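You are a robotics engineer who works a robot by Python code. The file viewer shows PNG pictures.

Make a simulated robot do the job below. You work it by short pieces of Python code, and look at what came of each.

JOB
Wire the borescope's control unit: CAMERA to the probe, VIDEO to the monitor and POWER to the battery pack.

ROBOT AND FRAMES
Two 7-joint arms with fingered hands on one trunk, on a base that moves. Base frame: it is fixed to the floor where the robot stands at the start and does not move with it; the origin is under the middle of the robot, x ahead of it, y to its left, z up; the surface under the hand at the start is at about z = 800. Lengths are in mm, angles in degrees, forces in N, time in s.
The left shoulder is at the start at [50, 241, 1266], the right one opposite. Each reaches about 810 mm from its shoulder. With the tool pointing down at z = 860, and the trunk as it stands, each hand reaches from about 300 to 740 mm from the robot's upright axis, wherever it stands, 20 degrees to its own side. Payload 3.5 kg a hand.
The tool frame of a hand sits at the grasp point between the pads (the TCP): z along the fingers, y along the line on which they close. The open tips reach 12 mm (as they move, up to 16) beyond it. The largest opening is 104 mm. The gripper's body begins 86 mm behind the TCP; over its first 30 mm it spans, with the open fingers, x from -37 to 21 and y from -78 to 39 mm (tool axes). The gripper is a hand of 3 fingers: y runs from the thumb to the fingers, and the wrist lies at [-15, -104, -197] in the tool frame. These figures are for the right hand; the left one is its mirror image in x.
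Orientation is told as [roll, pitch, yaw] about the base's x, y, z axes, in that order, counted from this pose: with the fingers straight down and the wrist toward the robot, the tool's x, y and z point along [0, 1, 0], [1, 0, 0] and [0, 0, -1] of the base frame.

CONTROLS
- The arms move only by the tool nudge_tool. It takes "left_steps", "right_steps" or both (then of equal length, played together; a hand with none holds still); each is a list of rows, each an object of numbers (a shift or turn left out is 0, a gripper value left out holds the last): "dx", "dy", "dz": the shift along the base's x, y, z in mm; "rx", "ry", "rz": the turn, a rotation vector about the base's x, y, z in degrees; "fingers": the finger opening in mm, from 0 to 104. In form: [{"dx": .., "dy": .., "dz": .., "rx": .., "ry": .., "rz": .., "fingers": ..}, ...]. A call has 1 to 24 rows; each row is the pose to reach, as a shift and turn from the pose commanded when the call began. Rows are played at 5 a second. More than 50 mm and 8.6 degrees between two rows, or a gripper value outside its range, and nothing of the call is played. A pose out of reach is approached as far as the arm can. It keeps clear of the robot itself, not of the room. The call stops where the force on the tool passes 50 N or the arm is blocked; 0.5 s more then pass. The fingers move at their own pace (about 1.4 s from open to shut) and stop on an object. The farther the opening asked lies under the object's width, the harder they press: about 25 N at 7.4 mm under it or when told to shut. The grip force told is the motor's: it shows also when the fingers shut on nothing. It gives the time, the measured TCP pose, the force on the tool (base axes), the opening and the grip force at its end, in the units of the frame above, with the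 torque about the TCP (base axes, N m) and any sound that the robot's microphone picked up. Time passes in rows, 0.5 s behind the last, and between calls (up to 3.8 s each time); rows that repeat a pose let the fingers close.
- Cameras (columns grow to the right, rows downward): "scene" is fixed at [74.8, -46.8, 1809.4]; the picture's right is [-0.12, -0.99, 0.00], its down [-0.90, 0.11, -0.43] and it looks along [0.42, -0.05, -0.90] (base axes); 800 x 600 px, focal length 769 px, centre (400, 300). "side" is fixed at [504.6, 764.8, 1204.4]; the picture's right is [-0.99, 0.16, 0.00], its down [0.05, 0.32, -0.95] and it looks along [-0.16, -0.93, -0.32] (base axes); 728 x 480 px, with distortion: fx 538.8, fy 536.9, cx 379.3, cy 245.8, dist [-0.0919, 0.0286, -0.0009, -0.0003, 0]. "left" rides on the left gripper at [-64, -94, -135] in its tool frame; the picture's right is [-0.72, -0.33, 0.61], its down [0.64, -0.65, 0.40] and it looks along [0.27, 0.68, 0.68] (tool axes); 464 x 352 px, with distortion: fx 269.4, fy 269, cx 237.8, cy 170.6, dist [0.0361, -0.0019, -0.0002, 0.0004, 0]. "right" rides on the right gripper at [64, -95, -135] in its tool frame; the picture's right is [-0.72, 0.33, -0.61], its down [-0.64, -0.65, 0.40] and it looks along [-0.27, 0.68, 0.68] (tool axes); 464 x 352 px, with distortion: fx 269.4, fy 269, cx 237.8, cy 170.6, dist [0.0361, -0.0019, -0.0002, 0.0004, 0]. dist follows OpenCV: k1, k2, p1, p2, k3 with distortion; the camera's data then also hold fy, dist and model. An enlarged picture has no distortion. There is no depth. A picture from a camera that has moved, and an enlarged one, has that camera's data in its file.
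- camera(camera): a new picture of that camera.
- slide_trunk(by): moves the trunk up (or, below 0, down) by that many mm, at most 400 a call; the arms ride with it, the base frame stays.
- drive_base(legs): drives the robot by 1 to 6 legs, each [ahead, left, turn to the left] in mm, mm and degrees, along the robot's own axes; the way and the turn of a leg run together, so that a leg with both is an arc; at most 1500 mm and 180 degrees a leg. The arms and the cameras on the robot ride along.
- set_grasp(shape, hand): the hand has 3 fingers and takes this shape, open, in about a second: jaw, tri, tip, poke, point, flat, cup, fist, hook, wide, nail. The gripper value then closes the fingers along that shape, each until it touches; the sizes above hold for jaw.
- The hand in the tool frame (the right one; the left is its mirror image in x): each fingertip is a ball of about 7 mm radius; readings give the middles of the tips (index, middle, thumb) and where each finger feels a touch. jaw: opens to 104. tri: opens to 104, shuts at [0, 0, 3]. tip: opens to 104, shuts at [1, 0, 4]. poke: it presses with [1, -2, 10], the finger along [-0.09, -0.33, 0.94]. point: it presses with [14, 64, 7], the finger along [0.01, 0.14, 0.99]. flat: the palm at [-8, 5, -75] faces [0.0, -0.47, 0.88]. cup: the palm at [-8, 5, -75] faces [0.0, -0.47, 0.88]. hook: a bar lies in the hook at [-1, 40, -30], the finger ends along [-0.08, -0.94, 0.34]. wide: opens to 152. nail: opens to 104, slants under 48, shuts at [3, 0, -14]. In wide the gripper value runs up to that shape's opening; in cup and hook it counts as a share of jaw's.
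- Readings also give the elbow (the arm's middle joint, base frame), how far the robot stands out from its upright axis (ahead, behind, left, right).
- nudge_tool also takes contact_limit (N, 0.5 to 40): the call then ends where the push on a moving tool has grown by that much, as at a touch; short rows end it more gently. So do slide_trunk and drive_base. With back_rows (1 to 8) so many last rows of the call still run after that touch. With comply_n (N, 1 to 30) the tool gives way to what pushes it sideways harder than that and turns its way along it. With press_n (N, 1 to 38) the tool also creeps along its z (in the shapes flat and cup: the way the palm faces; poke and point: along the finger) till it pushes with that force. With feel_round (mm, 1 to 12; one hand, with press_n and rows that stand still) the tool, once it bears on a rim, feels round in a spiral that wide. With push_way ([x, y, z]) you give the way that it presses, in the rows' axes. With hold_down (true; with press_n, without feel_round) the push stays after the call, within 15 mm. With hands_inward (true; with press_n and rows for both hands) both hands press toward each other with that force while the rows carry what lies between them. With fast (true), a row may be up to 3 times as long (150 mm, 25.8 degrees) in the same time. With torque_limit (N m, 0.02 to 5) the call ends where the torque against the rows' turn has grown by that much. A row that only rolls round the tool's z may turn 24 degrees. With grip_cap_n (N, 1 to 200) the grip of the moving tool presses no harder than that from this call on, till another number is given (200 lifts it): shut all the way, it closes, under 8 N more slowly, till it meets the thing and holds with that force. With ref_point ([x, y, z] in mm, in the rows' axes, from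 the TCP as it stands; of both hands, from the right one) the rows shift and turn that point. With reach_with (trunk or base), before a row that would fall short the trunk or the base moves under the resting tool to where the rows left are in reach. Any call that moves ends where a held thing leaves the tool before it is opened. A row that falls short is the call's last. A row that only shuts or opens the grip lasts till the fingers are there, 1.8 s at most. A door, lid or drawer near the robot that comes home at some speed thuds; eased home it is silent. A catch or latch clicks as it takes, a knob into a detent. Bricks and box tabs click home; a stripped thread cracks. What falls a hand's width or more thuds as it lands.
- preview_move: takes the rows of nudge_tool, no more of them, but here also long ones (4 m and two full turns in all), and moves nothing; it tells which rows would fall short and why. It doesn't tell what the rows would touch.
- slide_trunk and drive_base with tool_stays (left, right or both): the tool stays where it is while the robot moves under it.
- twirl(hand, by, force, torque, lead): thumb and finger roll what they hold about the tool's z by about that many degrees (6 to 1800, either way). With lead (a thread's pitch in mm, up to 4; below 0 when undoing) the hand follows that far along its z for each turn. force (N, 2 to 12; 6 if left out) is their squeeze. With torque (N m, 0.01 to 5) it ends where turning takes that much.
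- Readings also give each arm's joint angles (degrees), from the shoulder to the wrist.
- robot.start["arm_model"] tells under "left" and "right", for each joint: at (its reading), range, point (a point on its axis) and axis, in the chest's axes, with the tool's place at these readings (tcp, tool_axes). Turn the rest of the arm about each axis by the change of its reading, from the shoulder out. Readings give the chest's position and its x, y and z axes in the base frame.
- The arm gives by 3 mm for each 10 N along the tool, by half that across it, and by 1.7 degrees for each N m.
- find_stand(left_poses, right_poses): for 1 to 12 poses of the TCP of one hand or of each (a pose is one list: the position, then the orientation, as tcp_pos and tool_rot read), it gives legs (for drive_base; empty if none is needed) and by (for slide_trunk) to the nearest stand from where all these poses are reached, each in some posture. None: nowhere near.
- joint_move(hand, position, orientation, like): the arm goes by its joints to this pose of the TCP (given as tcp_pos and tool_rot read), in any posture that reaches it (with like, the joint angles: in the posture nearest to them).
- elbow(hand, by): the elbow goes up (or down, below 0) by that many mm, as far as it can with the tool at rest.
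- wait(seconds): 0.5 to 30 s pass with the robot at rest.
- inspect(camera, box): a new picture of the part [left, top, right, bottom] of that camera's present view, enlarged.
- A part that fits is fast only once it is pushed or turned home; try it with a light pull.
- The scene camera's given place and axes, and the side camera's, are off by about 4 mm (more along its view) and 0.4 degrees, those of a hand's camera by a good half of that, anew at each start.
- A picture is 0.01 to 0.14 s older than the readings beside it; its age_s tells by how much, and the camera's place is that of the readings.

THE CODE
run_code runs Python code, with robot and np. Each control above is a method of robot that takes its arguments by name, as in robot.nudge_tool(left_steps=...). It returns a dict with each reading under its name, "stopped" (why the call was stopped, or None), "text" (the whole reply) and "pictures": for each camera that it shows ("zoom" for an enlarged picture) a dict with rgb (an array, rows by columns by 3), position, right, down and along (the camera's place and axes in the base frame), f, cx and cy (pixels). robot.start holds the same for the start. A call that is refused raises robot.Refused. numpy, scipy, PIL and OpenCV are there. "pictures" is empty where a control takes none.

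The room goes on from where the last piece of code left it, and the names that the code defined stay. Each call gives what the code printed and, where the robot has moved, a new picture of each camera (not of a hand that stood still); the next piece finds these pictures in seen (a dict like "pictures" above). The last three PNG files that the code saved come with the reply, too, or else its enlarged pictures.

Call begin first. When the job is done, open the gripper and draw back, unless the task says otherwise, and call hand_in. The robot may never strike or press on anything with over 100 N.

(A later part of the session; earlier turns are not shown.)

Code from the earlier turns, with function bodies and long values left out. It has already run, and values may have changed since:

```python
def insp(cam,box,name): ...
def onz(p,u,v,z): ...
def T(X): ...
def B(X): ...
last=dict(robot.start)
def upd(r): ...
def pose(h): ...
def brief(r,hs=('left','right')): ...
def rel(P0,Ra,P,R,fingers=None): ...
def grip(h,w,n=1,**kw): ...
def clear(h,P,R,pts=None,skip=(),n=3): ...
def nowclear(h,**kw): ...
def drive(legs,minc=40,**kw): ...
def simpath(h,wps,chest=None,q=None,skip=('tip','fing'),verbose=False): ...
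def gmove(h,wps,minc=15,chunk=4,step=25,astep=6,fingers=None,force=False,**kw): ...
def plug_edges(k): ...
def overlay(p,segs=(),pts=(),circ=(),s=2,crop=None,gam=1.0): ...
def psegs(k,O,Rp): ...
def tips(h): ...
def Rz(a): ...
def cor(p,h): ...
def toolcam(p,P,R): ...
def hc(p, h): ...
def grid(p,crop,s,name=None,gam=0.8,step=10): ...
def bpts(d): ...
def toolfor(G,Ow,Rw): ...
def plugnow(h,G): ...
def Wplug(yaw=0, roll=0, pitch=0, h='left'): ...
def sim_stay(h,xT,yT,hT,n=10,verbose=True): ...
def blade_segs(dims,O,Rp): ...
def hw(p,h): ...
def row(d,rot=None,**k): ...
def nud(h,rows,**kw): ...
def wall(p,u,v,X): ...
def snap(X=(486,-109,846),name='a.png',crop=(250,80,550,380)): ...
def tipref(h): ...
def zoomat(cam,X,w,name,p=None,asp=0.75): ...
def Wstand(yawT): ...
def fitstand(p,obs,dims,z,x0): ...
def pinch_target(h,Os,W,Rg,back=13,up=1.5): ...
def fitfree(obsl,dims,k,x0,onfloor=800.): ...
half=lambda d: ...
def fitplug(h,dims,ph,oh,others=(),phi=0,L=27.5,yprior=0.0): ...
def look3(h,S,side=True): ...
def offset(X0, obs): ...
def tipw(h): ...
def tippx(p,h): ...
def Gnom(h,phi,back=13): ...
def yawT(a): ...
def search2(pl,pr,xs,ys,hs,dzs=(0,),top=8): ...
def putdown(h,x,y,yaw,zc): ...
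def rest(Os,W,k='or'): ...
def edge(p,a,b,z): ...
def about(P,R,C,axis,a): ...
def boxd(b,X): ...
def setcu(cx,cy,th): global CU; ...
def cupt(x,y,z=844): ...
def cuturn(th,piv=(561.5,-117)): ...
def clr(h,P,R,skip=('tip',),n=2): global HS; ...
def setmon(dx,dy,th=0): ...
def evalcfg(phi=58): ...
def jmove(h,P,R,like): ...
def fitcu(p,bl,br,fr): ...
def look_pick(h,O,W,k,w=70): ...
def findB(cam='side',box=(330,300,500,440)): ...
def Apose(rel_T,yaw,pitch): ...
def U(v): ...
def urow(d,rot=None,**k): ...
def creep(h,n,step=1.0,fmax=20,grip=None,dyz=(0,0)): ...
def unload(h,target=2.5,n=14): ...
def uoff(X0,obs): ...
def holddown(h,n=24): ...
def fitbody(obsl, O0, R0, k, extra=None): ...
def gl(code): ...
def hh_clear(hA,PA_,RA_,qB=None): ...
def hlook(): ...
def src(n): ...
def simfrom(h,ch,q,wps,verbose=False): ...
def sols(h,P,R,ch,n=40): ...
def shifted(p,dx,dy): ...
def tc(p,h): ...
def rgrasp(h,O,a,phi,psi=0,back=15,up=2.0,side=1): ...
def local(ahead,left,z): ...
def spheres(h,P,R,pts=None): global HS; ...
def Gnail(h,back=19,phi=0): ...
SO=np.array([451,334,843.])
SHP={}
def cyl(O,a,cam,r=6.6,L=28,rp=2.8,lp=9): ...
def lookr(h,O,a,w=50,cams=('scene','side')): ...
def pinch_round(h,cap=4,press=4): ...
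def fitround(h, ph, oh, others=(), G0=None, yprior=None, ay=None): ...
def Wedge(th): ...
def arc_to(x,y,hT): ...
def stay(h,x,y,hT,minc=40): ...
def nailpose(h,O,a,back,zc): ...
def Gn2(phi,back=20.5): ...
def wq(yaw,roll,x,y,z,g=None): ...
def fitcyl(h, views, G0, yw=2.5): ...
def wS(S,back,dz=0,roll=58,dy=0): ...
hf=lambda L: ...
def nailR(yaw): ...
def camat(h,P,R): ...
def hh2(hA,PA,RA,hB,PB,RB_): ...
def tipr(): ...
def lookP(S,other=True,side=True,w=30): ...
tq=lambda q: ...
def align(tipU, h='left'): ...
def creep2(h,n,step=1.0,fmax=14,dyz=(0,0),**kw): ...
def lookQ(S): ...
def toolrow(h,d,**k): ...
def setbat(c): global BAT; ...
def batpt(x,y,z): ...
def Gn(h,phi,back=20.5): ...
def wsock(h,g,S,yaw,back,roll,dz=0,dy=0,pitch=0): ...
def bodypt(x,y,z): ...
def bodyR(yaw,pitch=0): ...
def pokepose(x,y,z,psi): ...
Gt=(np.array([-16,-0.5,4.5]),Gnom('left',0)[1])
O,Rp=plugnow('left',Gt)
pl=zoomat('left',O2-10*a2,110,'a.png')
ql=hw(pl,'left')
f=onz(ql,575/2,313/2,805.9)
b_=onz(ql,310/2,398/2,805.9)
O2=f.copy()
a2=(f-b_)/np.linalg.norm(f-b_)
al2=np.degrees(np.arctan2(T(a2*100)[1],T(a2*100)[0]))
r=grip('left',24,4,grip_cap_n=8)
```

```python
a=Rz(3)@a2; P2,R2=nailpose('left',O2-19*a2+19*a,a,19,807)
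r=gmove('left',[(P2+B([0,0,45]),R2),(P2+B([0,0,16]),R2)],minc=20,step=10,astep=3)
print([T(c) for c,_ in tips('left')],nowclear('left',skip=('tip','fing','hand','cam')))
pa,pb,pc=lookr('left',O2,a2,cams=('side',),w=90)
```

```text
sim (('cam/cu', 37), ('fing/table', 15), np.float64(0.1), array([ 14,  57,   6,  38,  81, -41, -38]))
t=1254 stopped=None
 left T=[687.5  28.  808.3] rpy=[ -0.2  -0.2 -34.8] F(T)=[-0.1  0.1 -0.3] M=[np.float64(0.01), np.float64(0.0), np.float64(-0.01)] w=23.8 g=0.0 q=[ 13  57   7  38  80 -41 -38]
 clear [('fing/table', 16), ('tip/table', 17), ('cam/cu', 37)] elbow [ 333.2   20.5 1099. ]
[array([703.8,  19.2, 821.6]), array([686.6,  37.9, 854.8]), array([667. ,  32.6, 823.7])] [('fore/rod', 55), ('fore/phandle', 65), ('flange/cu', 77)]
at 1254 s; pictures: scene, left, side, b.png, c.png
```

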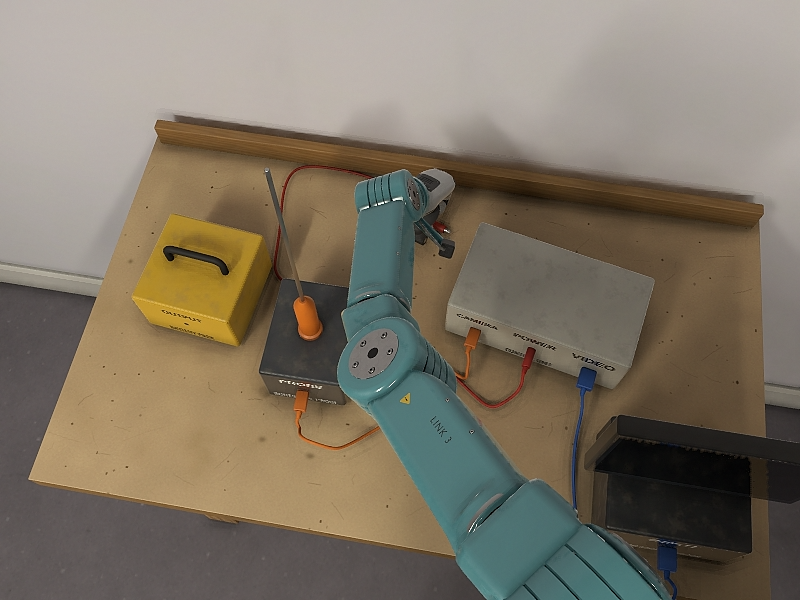

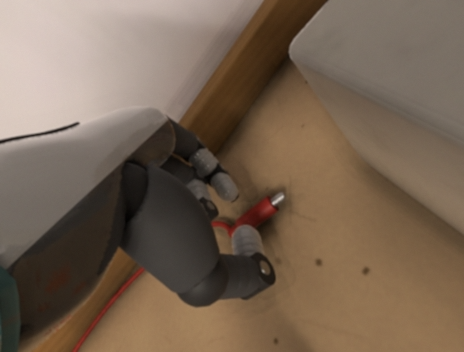

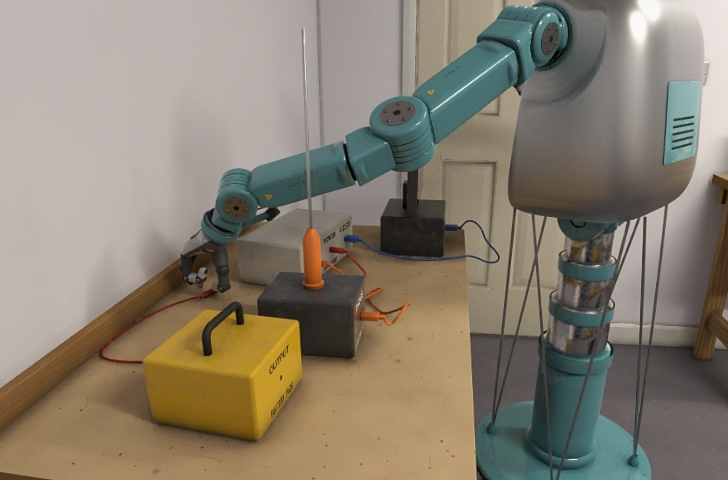

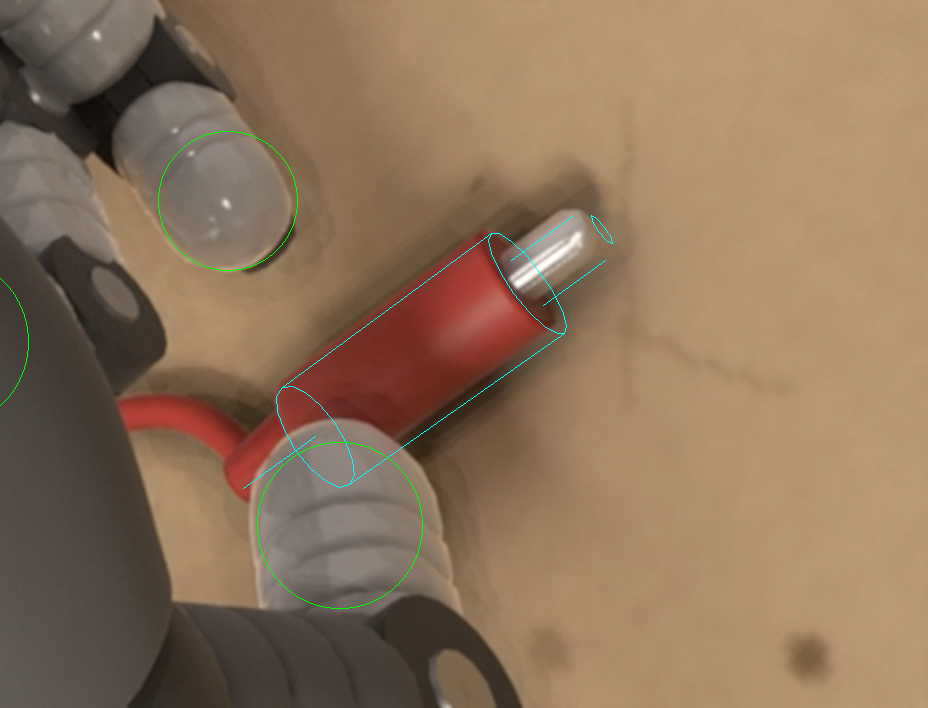

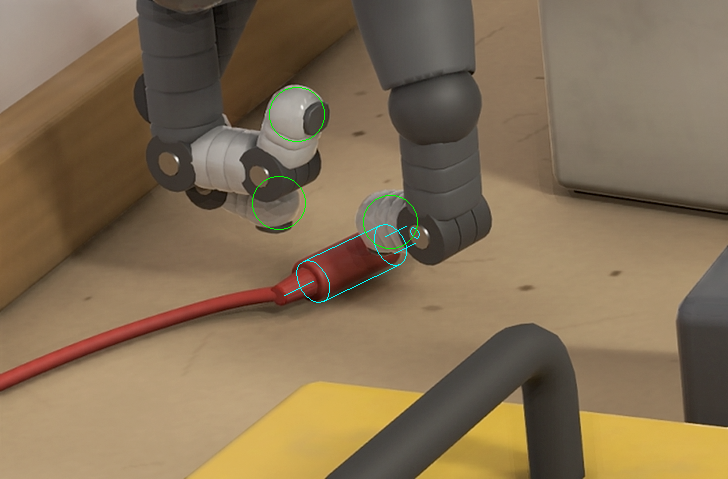

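```python
r=nud('left',[row([min(1.2,0.3*i),0,-1.0*i]) for i in range(1,23)],contact_limit=2)
print([T(c) for c,_ in tips('left')])
if r['stopped']:
    r=nud('left',[row([0,0,0])]*4+[row([0,0,0],fingers=0)]*8,press_n=3,grip_cap_n=5)
    print(last['left_fingertips'],[T(c) for c,_ in tips('left')])
    r=nud('left',[row([0,0,d],fingers=0) for d in (4,10,16,22,22,22)])
    print(last['left_fingertips'])
G=Gn2(0,19)
O,Rp=plugnow('left',G)
pa,pb,pc=lookr('left',O,Rp[:,0],cams=('side',),w=70)
```

```text
t=1258 stopped=stopped in row 17 (left hand): the force on the tool changed by as much as was asked; the commanded pose now lies on the row's line, as far along as the tool got
 left T=[687.8  28.  793.7] rpy=[ -0.2  -0.2 -34.9] F(T)=[ 0.1  0.6 -0.4] M=[np.float64(0.01), np.float64(0.01), np.float64(0.01)] w=24.3 g=0.2 q=[ 18  55   6  31  80 -41 -44]
   left_touch [[-5.9, 14.4, -7.0], None, None]
[array([705.4,  20. , 807.7]), array([686.9,  37.9, 840.2]), array([667.4,  32.7, 809.1])]
t=1261 stopped=None
 left T=[687.3  27.7 791.9] rpy=[ -0.2  -0.3 -34.8] F(T)=[-0.6 -1.2  3.3] M=[np.float64(-0.06), np.float64(-0.03), np.float64(-0.01)] w=8.8 g=5.0 q=[ 20  54   6  30  81 -41 -46]
   left_mean force [ 0.6 -0.3  2.6]
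   left_touch [[-4.8, 8.0, -11.4], None, [-3.5, -7.2, -15.4]]
[[-4.0, 10.0, -13.9], [8.7, -4.7, -55.4], [-3.3, -12.8, -15.8]] [array([695.5,  20.9, 805.9]), array([685.4,  37.7, 847.2]), array([674.1,  28.7, 807.6])]
t=1262 stopped=None
 left T=[686.6  28.3 813.1] rpy=[ -0.1  -0.3 -34.8] F(T)=[-0.3 -0.1 -0.2] M=[np.float64(0.02), np.float64(-0.04), np.float64(-0.01)] w=8.4 g=5.4 q=[ 12  57   7  40  79 -42 -36]
   left_mean force [-0.1 -0.  -0.1]
   left_touch [[-3.5, 4.6, -13.3], None, [-2.7, -6.2, -15.1]]
[[-2.9, 9.4, -14.2], [9.1, -2.8, -56.1], [-3.3, -12.8, -15.8]]
at 1262 s; pictures: scene, left, side, b.png, c.png
```

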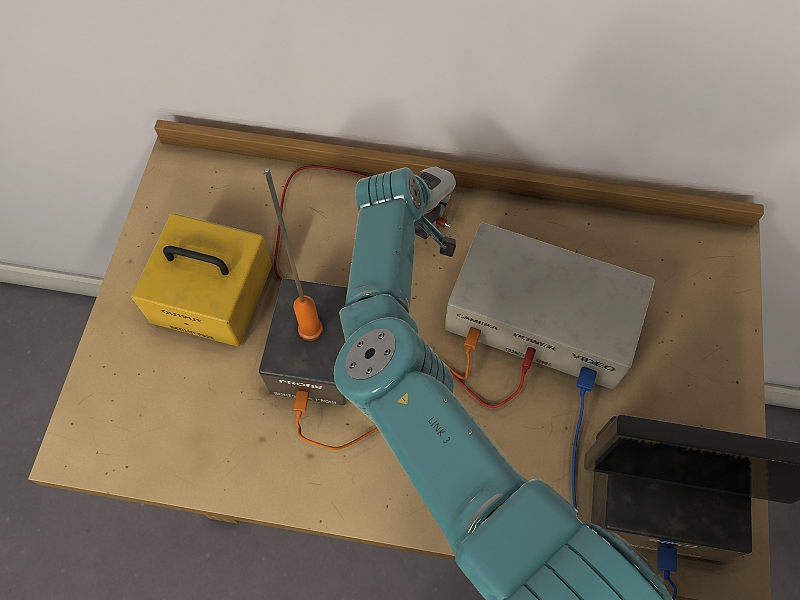

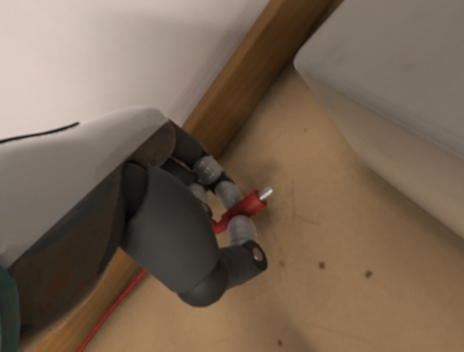

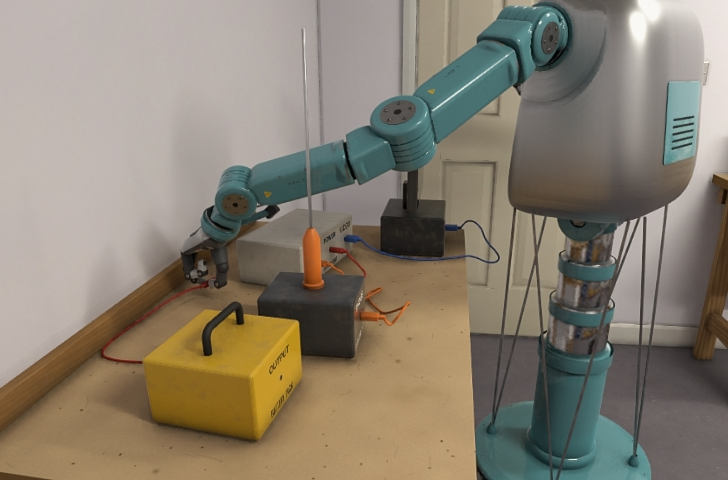

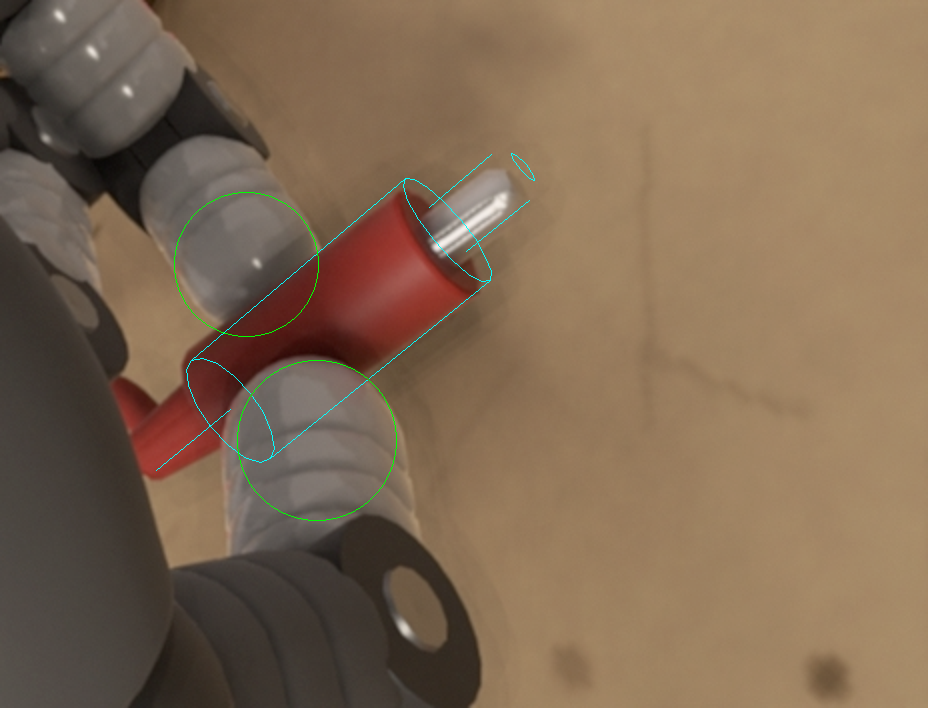

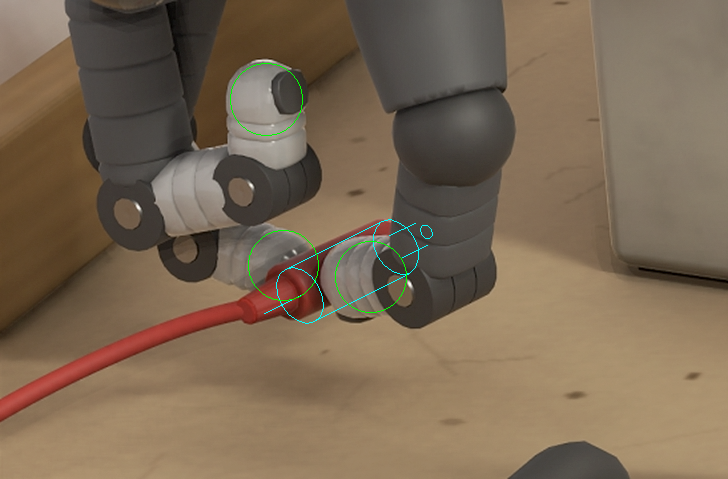

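```python
r=grip('left',0,2,grip_cap_n=7); print(r.get('left_touch'),r['left_gripper_force'])
G=Gn2(0,17.5)
g=Gn2(18,17.5)
SHP['left']='nail'; SHP['right']='jaw'
for roll in (30,45):
  for yw in (0,25):
    pl_=[wsock('left',g,SO,-6.35,1,roll),wsock('left',g,SO,-6.35,70,roll,dz=20)]
    pr_=[(B(batpt(-42,-45,901)),yawT(yw))]
    print('roll',roll,'yaw',yw,clear('right',*pr_[0],skip=('tip',),n=4))
    res=search2(pl_,pr_,[-130,-70],[150,230,310,390],[-15,0,15,30],top=4)
SHP.clear()
```

```text
[[-3.0, 5.4, -13.2], None, [-3.0, -6.9, -14.1]] 6.3
roll 30 yaw 0 [('fing/bhandle', -8), ('fing/bat', 10), ('hand/bhandle', 49), ('fing/probe', 55)]
76 (-70, 310, 15, 0) (171, 'table') [(array([ 60,   3, -83,  60,  67, -53, 137]), ('fore/bat', 112), 75), (array([ 45,  12, -67,  87,  47, -68, 145]), ('fore/bat', 172), 78), (array([ 28,  12, -29, 102,  -4, -90,  43]), ('fore/rod', 87), 59)]
75 (-70, 230, 15, 0) (171, 'table') [(array([ 60,  14, -81,  65,  72, -53, 130]), ('fore/bat', 112), 111), (array([ 45,  23, -65,  91,  55, -66, 137]), ('fore/bat', 172), 123), (array([ 39,   8, -43,  91,  -2, -90,  56]), ('fore/rod', 80), 57)]
71 (-130, 310, 0, 0) (226, 'table') [(array([ 51,  14, -60,  62,  56, -60, 134]), ('fore/bat', 112), 102), (array([ 45,  25, -62,  88,  51, -64, 148]), ('fore/bat', 172), 131), (array([ 66,   8, -76,  66,  28, -67,  63]), ('fore/rod', 85), 107)]
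68 (-70, 230, 0, 0) (180, 'table') [(array([ 44,  33, -61,  86,  58, -59, 139]), ('fore/bat', 112), 160), (array([ 13,  17, -20, 106,  35, -86, 124]), ('fore/table', 166), 78), (array([ 65,   0, -80,  71,  23, -76,  73]), ('fore/rod', 75), 78)]
roll 30 yaw 25 [('fing/bhandle', -8), ('fing/bat', 10), ('wrist/rod', 36), ('flange/rod', 43)]
46 (-130, 150, 15, 0) (216, 'table') [(array([ 54,  -2, -26,  33,  42, -69,  92]), ('fore/bat', 112), 65), (array([ 61,  26, -78,  72,  78, -56, 122]), ('fore/bat', 173), 154), (array([ 50,  -3, -37,  62,   8, -67,  26]), ('fore/rod', 46), 51)]
46 (-130, 230, 0, 0) (226, 'table') [(array([ 50,  25, -59,  67,  63, -59, 127]), ('fore/bat', 112), 137), (array([ 44,  37, -61,  92,  59, -61, 141]), ('fore/bat', 172), 172), (array([ 69,  -2, -76,  52,  41, -52,  34]), ('fore/rod', 46), 84)]
46 (-130, 230, 15, 0) (216, 'table') [(array([ 59,  -4, -59,  33,  65, -59, 107]), ('fore/bat', 112), 61), (array([ 61,  18, -81,  73,  71, -55, 133]), ('fore/bat', 172), 126), (array([ 43,   9, -34,  78,  14, -72,  22]), ('fore/rod', 46), 76)]
46 (-130, 310, 0, 0) (226, 'table') [(array([ 51,  14, -60,  62,  56, -60, 134]), ('fore/bat', 112), 102), (array([ 45,  25, -62,  88,  51, -64, 148]), ('fore/bat', 172), 131), (array([ 49,   1, -38,  66,  21, -65,  10]), ('fore/rod', 46), 62)]
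roll 45 yaw 0 [('fing/bhandle', -8), ('fing/bat', 10), ('hand/bhandle', 49), ('fing/probe', 55)]
75 (-70, 230, 15, 0) (171, 'table') [(array([ 52,   7, -66,  69,  43, -72, 134]), ('fore/bat', 125), 79), (array([ 47,  18, -68,  93,  41, -79, 145]), ('fore/bat', 183), 105), (array([ 39,   8, -43,  91,  -2, -90,  56]), ('fore/rod', 80), 57)]
73 (-130, 150, 15, 0) (216, 'table') [(array([ 59,   5, -62,  45,  52, -65, 114]), ('fore/bat', 125), 87), (array([ 53,  21, -64,  78,  50, -73, 129]), ('fore/bat', 183), 127), (array([  80,    1, -100,   55,   44,  -65,   85]), ('fore/rod', 73), 99)]
62 (-70, 310, 15, 0) (171, 'table') [(array([ 63,  -2, -88,  60,  55, -63, 148]), ('fore/bat', 125), 66), (array([ 47,   6, -71,  87,  35, -82, 150]), ('fore/bat', 184), 62), (array([ 28,  12, -29, 102,  -4, -90,  43]), ('fore/rod', 87), 59)]
61 (-70, 150, 15, 0) (171, 'table') [(array([ 52,  17, -64,  71,  49, -70, 127]), ('fore/bat', 125), 114), (array([ 47,  29, -65,  95,  47, -75, 137]), ('fore/bat', 183), 141), (array([ 65,   5, -78,  73,  22, -83,  83]), ('fore/rod', 61), 94)]
roll 45 yaw 25 [('fing/bhandle', -8), ('fing/bat', 10), ('wrist/rod', 36), ('flange/rod', 43)]
46 (-130, 150, 15, 0) (216, 'table') [(array([ 59,   5, -62,  45,  52, -65, 114]), ('fore/bat', 125), 87), (array([ 53,  21, -64,  78,  50, -73, 129]), ('fore/bat', 183), 127), (array([ 50,  -3, -37,  62,   8, -67,  26]), ('fore/rod', 46), 51)]
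46 (-130, 230, 0, 0) (226, 'table') [(array([ 52,  21, -62,  70,  47, -69, 137]), ('fore/bat', 125), 128), (array([ 47,  32, -63,  94,  45, -76, 149]), ('fore/bat', 183), 152), (array([ 69,  -2, -76,  52,  41, -52,  34]), ('fore/rod', 46), 84)]
46 (-130, 230, 15, 0) (216, 'table') [(array([ 67,  -3, -84,  40,  66, -58, 126]), ('fore/bat', 125), 73), (array([ 52,  11, -66,  76,  44, -75, 136]), ('fore/bat', 183), 91), (array([ 43,   9, -34,  78,  14, -72,  22]), ('fore/rod', 46), 76)]
46 (-130, 310, 0, 0) (226, 'table') [(array([ 54,   9, -63,  63,  42, -70, 142]), ('fore/bat', 125), 89), (array([ 48,  19, -65,  88,  39, -79, 154]), ('fore/bat', 183), 114), (array([ 49,   1, -38,  66,  21, -65,  10]), ('fore/rod', 46), 62)]
at 1263 s; pictures: scene, side
```

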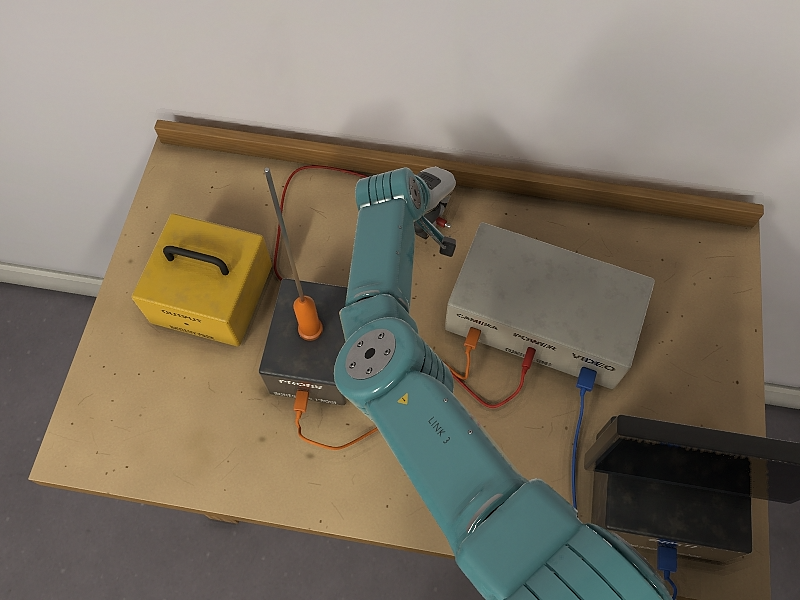

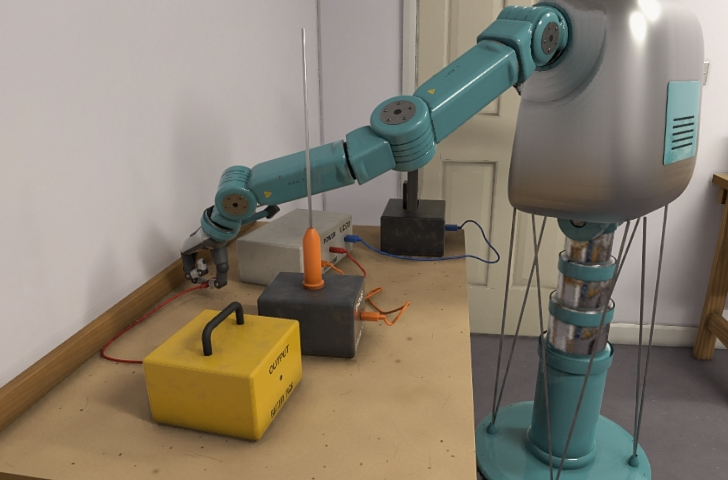

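```python
r=gmove('left',[(B([690,15,850]),yawT(-14)),(B([680,-10,905]),yawT(-8)),(B([655,-35,935]),yawT(0))],minc=35,step=12,astep=3,fingers=0)
print(last.get('left_touch'),nowclear('left',skip=('tip','fing','hand','cam')))
ch,q=sim_stay('left',-70,-300,-18,n=5)
```

```text
sim (('fore/rod', 50), ('fing/cu', 36), np.float64(0.1), array([-24,  68,  28,  90,  50, -55,  37]))
t=1267 stopped=None
 left T=[655.7 -35.3 933.2] rpy=[ -0.1   0.1 -16.8] F(T)=[ 0.4 -0.9 -0.4] M=[np.float64(0.04), np.float64(-0.03), np.float64(-0.02)] w=7.0 g=6.5 q=[-21  67  27  89  49 -57  35]
 clear [('fing/cu', 52), ('tip/cu', 54), ('fore/rod', 70)] elbow [ 294.3   91.9 1148.7]
[[-3.2, 5.7, -13.2], None, [-2.9, -6.4, -14.1]] [('fore/rod', 70), ('elbow/rod', 98), ('upper/rod', 108)]
[ -1  73   2  85  51 -53  39] 0 [('fore/rod', 65)] [ 299.8   97.3 1167.3] (41.27559174281234, 'blloop')
[ 20  67 -13  82  48 -57  34] 0 [('fore/rod', 70)] [ 294.4   90.2 1144.6] (42.0330808307734, 'blloop')
[ 32  59 -20  77  44 -61  29] 0 [('fore/rod', 78)] [ 289.    77.6 1124.1] (43.16649280051284, 'blloop')
[ 42  52 -24  72  41 -63  25] 0 [('fore/rod', 85)] [ 284.8   64.1 1114.2] (44.69520994670857, 'blloop')
[ 49  44 -28  66  38 -63  21] 0 [('fore/rod', 93)] [ 281.    50.2 1111.9] (46.64145409756783, 'blloop')
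at 1267 s; pictures: scene, left, side
```

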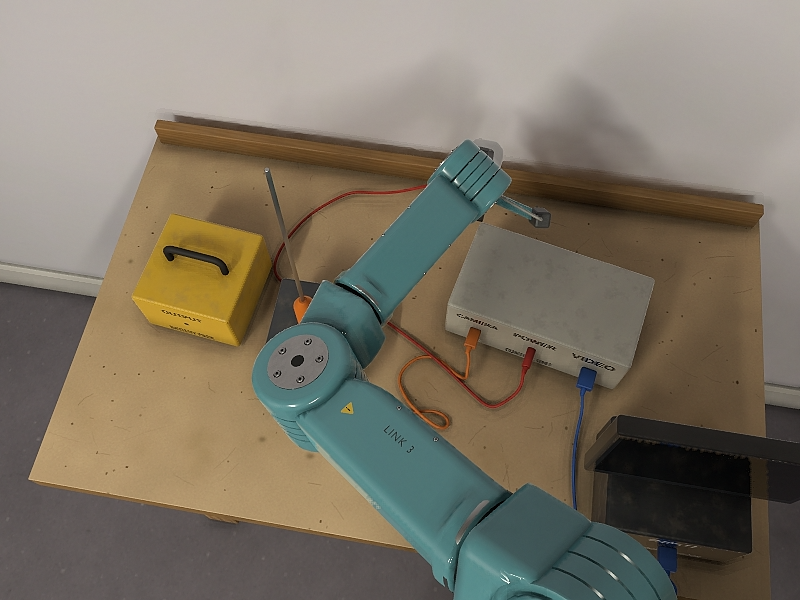

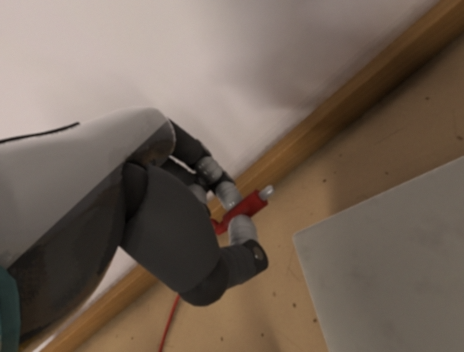

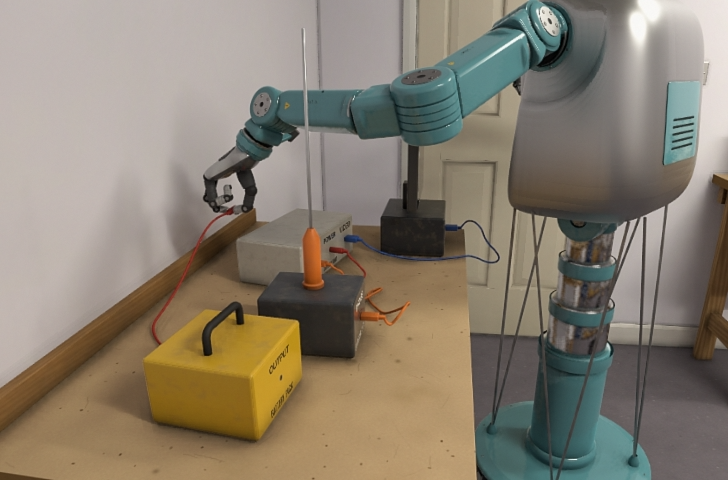

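```python
r=stay('left',-66,-296,-31)
r=stay('left',-70,-300,-16)
print(T(last['left_elbow']))
print(simpath('left',[(B([560,-30,945]),yawT(10))],verbose=True))
```

```text
[[-0.7285418085016049, -5.16633369170849, 8.699999999999996]] {'right': ('fing/screen', 366), 'torso': ('blloop', 40)}
base [ -67.4 -296.1    0. ] -31.1 None
t=1270 stopped=None
 left T=[655.5 -35.9 933.3] rpy=[  0.1  -0.1 -16.7] F(T)=[-0.1 -0.3 -0.6] M=[np.float64(0.01), np.float64(0.04), np.float64(0.03)] w=7.0 g=6.7 q=[ 17  66  -9  83  46 -59  33]
[('fing/cu', 51), ('tip/cu', 53), ('fore/rod', 73)] [('fing/screen', 366), ('tip/screen', 381), ('hand/screen', 397)] [[-3.2, 3.7, -13.0], None, [-2.4, -6.3, -14.3]]
[[-0.8122407957383683, -4.619566944647161, 15.100000000000001]] {'right': ('fing/screen', 264), 'torso': ('blloop', 41)}
base [ -67.1 -302.1    0. ] -16.299999999999997 None
t=1272 stopped=None
 left T=[655.5 -37.3 934.1] rpy=[  0.2  -0.1 -16.7] F(T)=[0.4 0.  0.6] M=[np.float64(0.02), np.float64(0.02), np.float64(-0.04)] w=7.0 g=6.8 q=[ 50  40 -26  65  35 -64  20]
[('fing/cu', 52), ('tip/cu', 54), ('fore/rod', 98)] [('fing/screen', 265), ('tip/screen', 279), ('hand/screen', 302)] [[-3.0, 4.1, -13.1], None, [-3.0, -7.6, -14.2]]
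[ 277.9   42.8 1105.8]
[631.6 -35.5 936.8] [ 45  44 -25  75  34 -68  27] 0 ('fore/rod', 97) ('fing/cu', 54) [ 262.6   61.5 1097.9]
[607.7 -33.6 939.5] [ 40  46 -23  83  32 -71  33] 0 ('fore/rod', 99) ('fing/cu', 56) [ 246.7   77.9 1093.1]
[583.9 -31.8 942.3] [ 35  49 -22  91  31 -74  39] 0 ('fore/rod', 102) ('fing/cu', 59) [ 231.6   92.6 1090.8]
[560. -30. 945.] [ 31  51 -20  98  30 -77  45] 0 ('fore/rod', 109) ('fing/cu', 62) [ 217.2  106.  1090.3]
(('fore/rod', 97), ('fing/cu', 54), np.float64(0.0), array([ 31,  51, -20,  98,  30, -77,  45]))
at 1272 s; pictures: scene, right, side
```

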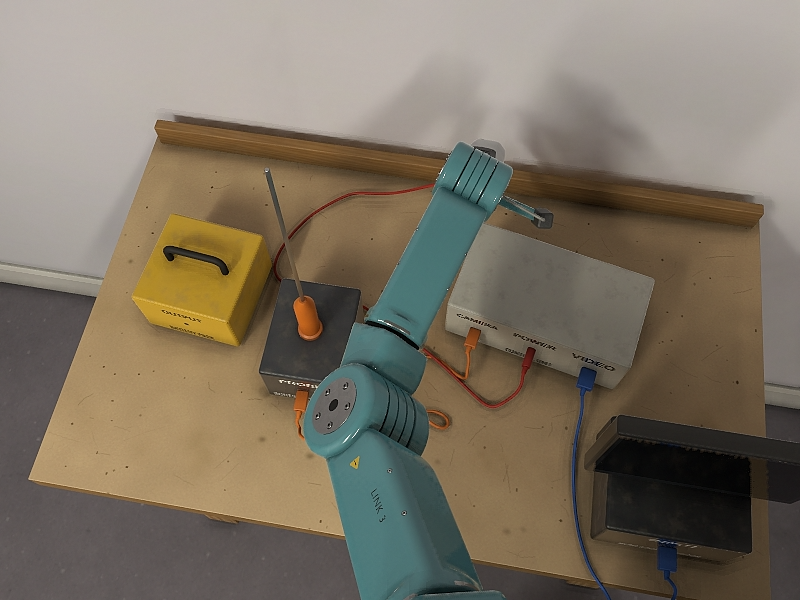

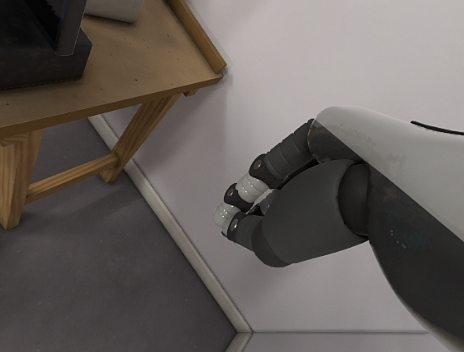

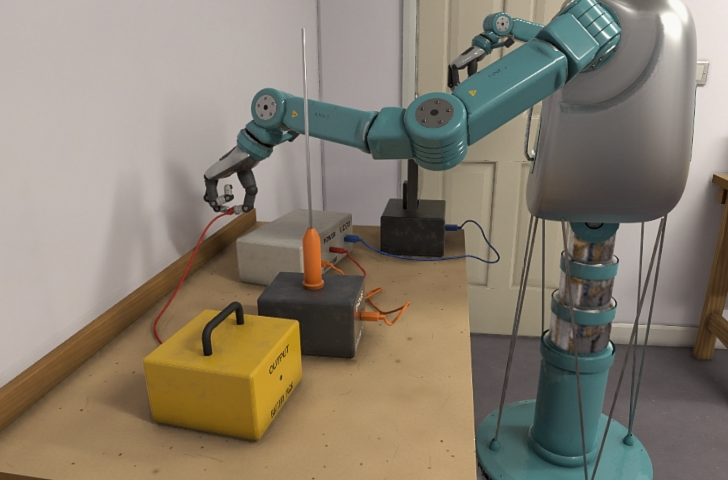

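```python
r=gmove('right',[(bodypt(350,-330,1140),bodyR(35))],minc=40)
r=gmove('left',[(B([560,-35,950]),yawT(15))],minc=35,step=12,astep=3,fingers=0)
ch,q=sim_stay('left',-110,-260,5,n=4)
r=stay('left',-110,-260,5)
print(simpath('left',[(B([440,-25,960]),yawT(50))],verbose=False))
r=gmove('left',[(B([440,-25,960]),yawT(50))],minc=35,step=12,astep=3,fingers=0)
print(last.get('left_touch'))
```

```text
sim (('hand/screen', 307), ('fing/screen', 268), np.float64(0.0), array([ 78,  98, -56, 132, 103, -64,   1]))
t=1274 stopped=None
 right T=[ 176.1 -717.  1140.3] rpy=[ 0.  -0.1  1.9] F(T)=[-0.1  0.7 -0.1] M=[np.float64(0.02), np.float64(0.01), np.float64(-0.01)] w=0.2 g=20.6 q=[ 78  98 -56 132 102 -64   2]
 clear [('fing/screen', 275), ('tip/screen', 289), ('hand/screen', 318)] elbow [-182.7 -833.1 1275.6]
sim (('fore/rod', 99), ('fing/cu', 55), np.float64(0.0), array([ 32,  49, -21,  98,  27, -82,  50]))
t=1277 stopped=None
 left T=[560.7 -36.1 951.2] rpy=[ 0.  -0.1 -1.4] F(T)=[ 1.4 -0.9 -0.4] M=[np.float64(0.0), np.float64(-0.01), np.float64(0.01)] w=7.0 g=7.3 q=[ 32  49 -20  99  26 -82  49]
 clear [('fing/cu', 68), ('tip/cu', 69), ('fing/orcam', 108)] elbow [ 221.4   95.1 1086.3]
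[ 43  39 -27  90  23 -82  46] 0 [('fore/rod', 126)] [ 216.7   80.2 1079.3] (53.823783111616706, 'blloop')
[ 51  29 -33  80  20 -80  43] 0 [('fore/rod', 132)] [ 208.4   66.3 1084.1] (64.14869223556738, 'blloop')
[ 58  19 -38  68  18 -76  40] 0 [('cam/screen', 133)] [ 198.7   51.1 1098.2] (76.03234758968338, 'blloop')
[ 65   8 -41  52  17 -70  38] 0 [('cam/screen', 132)] [ 188.1   31.4 1123. ] (80.53198718227873, 'blloop')
[[-47.046327516313966, 37.98029311192713, 21.299999999999997]] {'right': ('fing/screen', 109), 'torso': ('blloop', 48)}
base [-111.4 -258.5    0. ] 5.000000000000002 None
t=1280 stopped=None
 left T=[561.  -36.4 950.6] rpy=[ 0.1 -0.3 -1.5] F(T)=[ 0.1 -0.3 -0.4] M=[np.float64(0.02), np.float64(0.02), np.float64(-0.02)] w=6.9 g=7.0 q=[ 65   8 -40  51  16 -69  38]
[('fing/cu', 66), ('tip/cu', 68), ('fing/orcam', 106)] [('fing/screen', 109), ('tip/screen', 117), ('hand/screen', 176)] [[-3.8, 5.1, -12.3], None, [-2.3, -7.1, -14.4]]
(('wrist/screen', 77), ('fing/cu', 69), np.float64(0.0), array([  50,   12,  -40,   87,   -1, -108,   73]))
sim (('wrist/screen', 77), ('fing/cu', 69), np.float64(0.0), array([  50,   12,  -40,   87,   -1, -108,   73]))
t=1284 stopped=None
 left T=[440.7 -23.9 960.7] rpy=[-0.1  0.  33.4] F(T)=[-0.7 -0.  -0.4] M=[np.float64(0.02), np.float64(-0.03), np.float64(-0.05)] w=6.9 g=6.9 q=[  50   12  -40   88   -1 -108   73]
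 clear [('wrist/screen', 77), ('cam/screen', 83), ('fore/screen', 87)] elbow [ 144.1   53.3 1059.9]
[[-3.0, 4.0, -13.1], None, [-3.3, -7.0, -13.9]]
at 1285 s; pictures: scene, right, left, side
```

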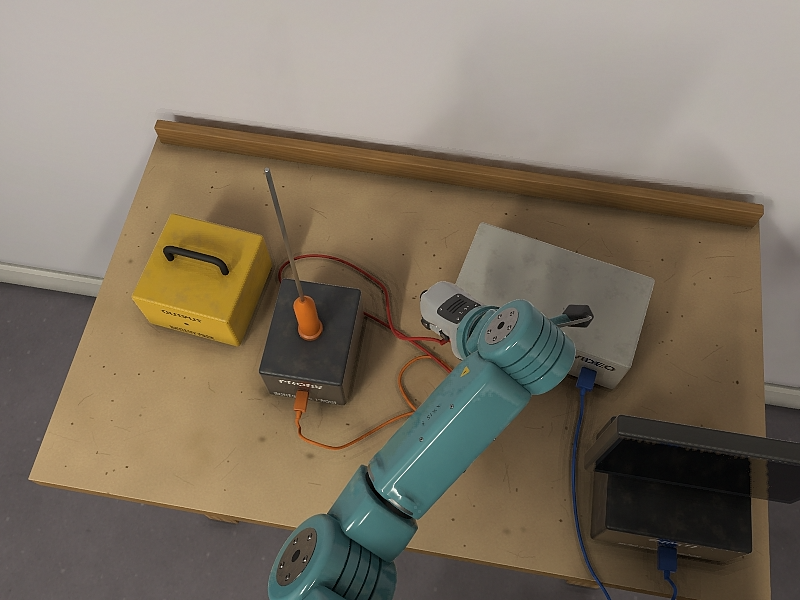

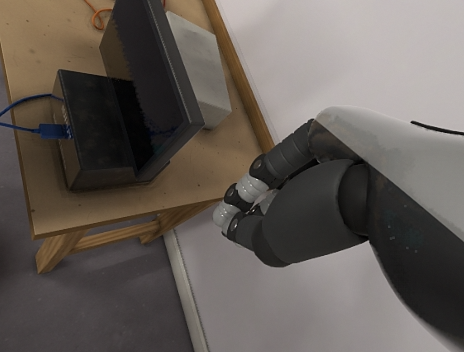

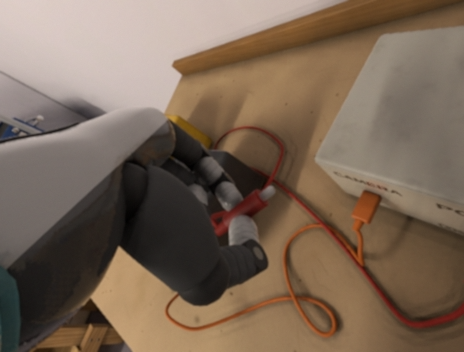

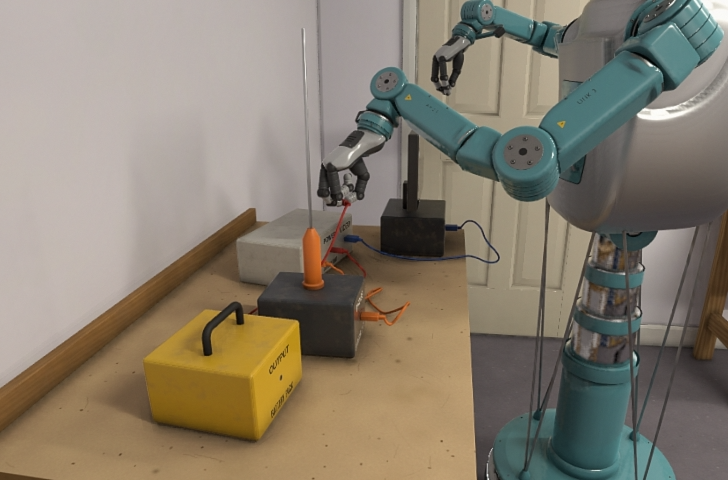

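```python
r=upd(robot.elbow(hand='left',by=70)); brief(r,('left',)); print(T(r['left_elbow']),r.get('left_touch'))
ch,q=sim_stay('left',-190,-230,10,n=4)
g=Gn2(18,17.5)
Rc=wsock('left',g,SO,-20,1,55)[1]
q=simfrom('left',ch,q,[(B([315,0,930]),Rc)],verbose=True)
```

```text
t=1286 stopped=None
 left T=[440.3 -24.3 962.1] rpy=[ 0.   0.  33.4] F(T)=[-0.  -0.3 -0.2] M=[np.float64(0.02), np.float64(-0.02), np.float64(0.0)] w=6.9 g=7.0 q=[  68   24  -68   87   27 -103   95]
[ 169.   108.6 1134.1] [[-3.2, 4.7, -13.1], None, [-2.2, -6.7, -13.9]]
[  70   19  -69   79   27 -100   92] 0 [('wrist/screen', 78)] [ 155.2   93.4 1138.8] (95.81687035345297, 'blloop')
[ 72  13 -69  69  26 -96  89] 0 [('wrist/screen', 78)] [ 141.3   77.6 1146.7] (111.42789595961344, 'blloop')
[ 75   6 -70  57  26 -91  87] 0 [('wrist/screen', 78)] [ 126.5   57.4 1157.2] (127.57510970134746, 'blloop')
[ 77  -2 -70  42  26 -85  83] 0 [('wrist/screen', 78)] [ 110.1   28.3 1172.2] (144.15523979506938, 'blloop')
[427.6 -21.8 958.9] [ 75   2 -68  50  28 -88  86] 0 ('cam/screen', 87) ('fing/cu', 98) [ 105.4   50.  1162.7]
[415.1 -19.4 955.7] [ 73   6 -66  56  29 -90  90] 0 ('cam/screen', 92) ('fing/cu', 104) [  99.3   68.8 1153.3]
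[402.5 -17.  952.5] [ 71   9 -64  62  31 -92  93] 0 ('cam/screen', 99) ('fing/probe', 108) [  92.    85.6 1143.8]
[390.  -14.6 949.3] [ 69  12 -61  67  33 -93  96] 0 ('cam/screen', 107) ('fing/probe', 102) [  83.4  101.  1134.2]
[377.5 -12.1 946.1] [ 66  15 -59  72  35 -94  99] 0 ('cam/screen', 116) ('fing/probe', 96) [  73.7  115.1 1124.6]
[365.   -9.7 942.8] [ 64  18 -57  76  36 -95 102] 0 ('hand/phandle', 126) ('fing/probe', 90) [  63.   128.2 1115. ]
[352.5  -7.3 939.6] [ 61  20 -54  80  38 -95 104] 0 ('hand/phandle', 125) ('fing/probe', 86) [  51.2  140.3 1105.5]
[340.   -4.9 936.4] [ 58  23 -52  84  40 -95 107] 0 ('hand/probe', 125) ('fing/probe', 82) [  38.3  151.6 1096.2]
[327.5  -2.4 933.2] [ 55  25 -49  88  42 -94 110] 0 ('hand/probe', 122) ('fing/probe', 81) [  24.4  162.1 1087.2]
[315.  -0. 930.] [ 52  27 -46  91  45 -93 112] 0 ('hand/probe', 121) ('fing/probe', 82) [   9.6  171.9 1078.7]
('cam/screen', 87) ('fing/probe', 81) 0.0 [ 52  27 -46  91  45 -93 112]
at 1286 s; pictures: scene, side
```

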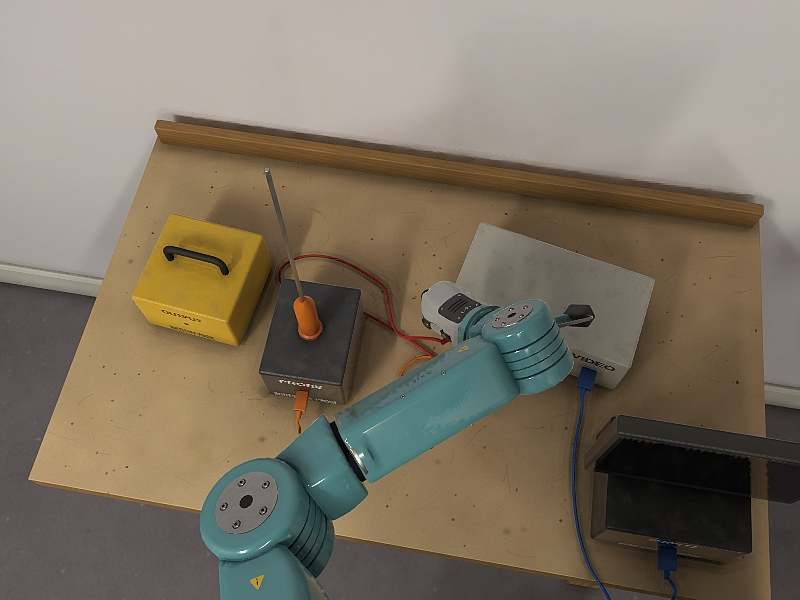

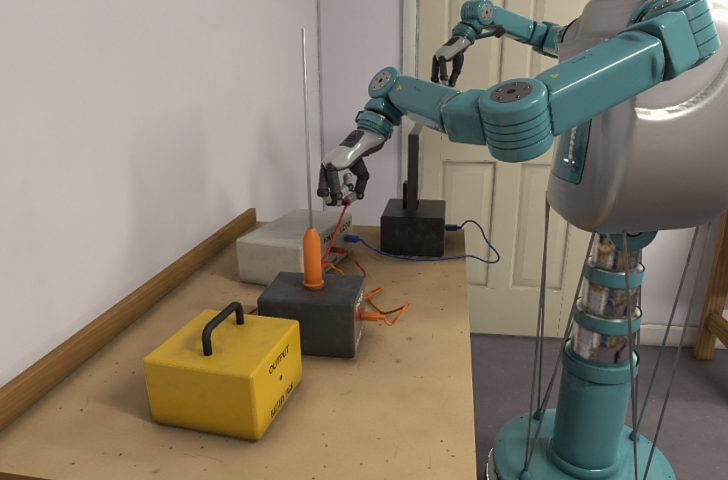

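```python
r=stay('left',-175,-225,10)
r=gmove('left',[(B([315,-10,930]),Rc)],minc=35,step=10,astep=3,fingers=0,contact_limit=2.5,chunk=8)
print(last.get('left_touch'))
pa=insp('scene',[220,200,560,455],'a.png')
```

```text
[[-58.70926446337126, 41.526153054645754, 4.999999999999998]] {'right': ('fing/screen', 93), 'torso': ('blloop', 84)}
base [-171.3 -224.4    0. ] 9.700000000000001 None
t=1288 stopped=None
 left T=[442.  -26.  960.2] rpy=[ 0.1  0.  33.5] F(T)=[0.2 0.1 0. ] M=[np.float64(0.03), np.float64(-0.04), np.float64(0.01)] w=6.9 g=7.0 q=[ 75   0 -69  51  24 -90  85]
[('wrist/screen', 76), ('cam/screen', 84), ('fore/screen', 86)] [('fing/screen', 94), ('tip/screen', 100), ('hand/screen', 166)] [[-3.6, 5.2, -12.7], None, [-2.2, -7.7, -13.8]]
sim (('wrist/screen', 85), ('fing/probe', 86), np.float64(0.0), array([ 48,  27, -45,  96,  42, -96, 114]))
t=1294 stopped=None
 left T=[313.7 -10.3 931.2] rpy=[-17.9  35.   53.5] F(T)=[-0.7  0.3  0.6] M=[np.float64(0.03), np.float64(-0.03), np.float64(0.0)] w=6.9 g=7.6 q=[ 48  26 -44  96  42 -96 114]
 clear [('fing/probe', 89), ('tip/probe', 116), ('fing/table', 119)] elbow [  18.6  169.7 1065.7]
[[-3.5, 3.7, -11.8], None, [-2.5, -7.2, -13.8]]
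at 1295 s; pictures: scene, right, left, side, a.png
```

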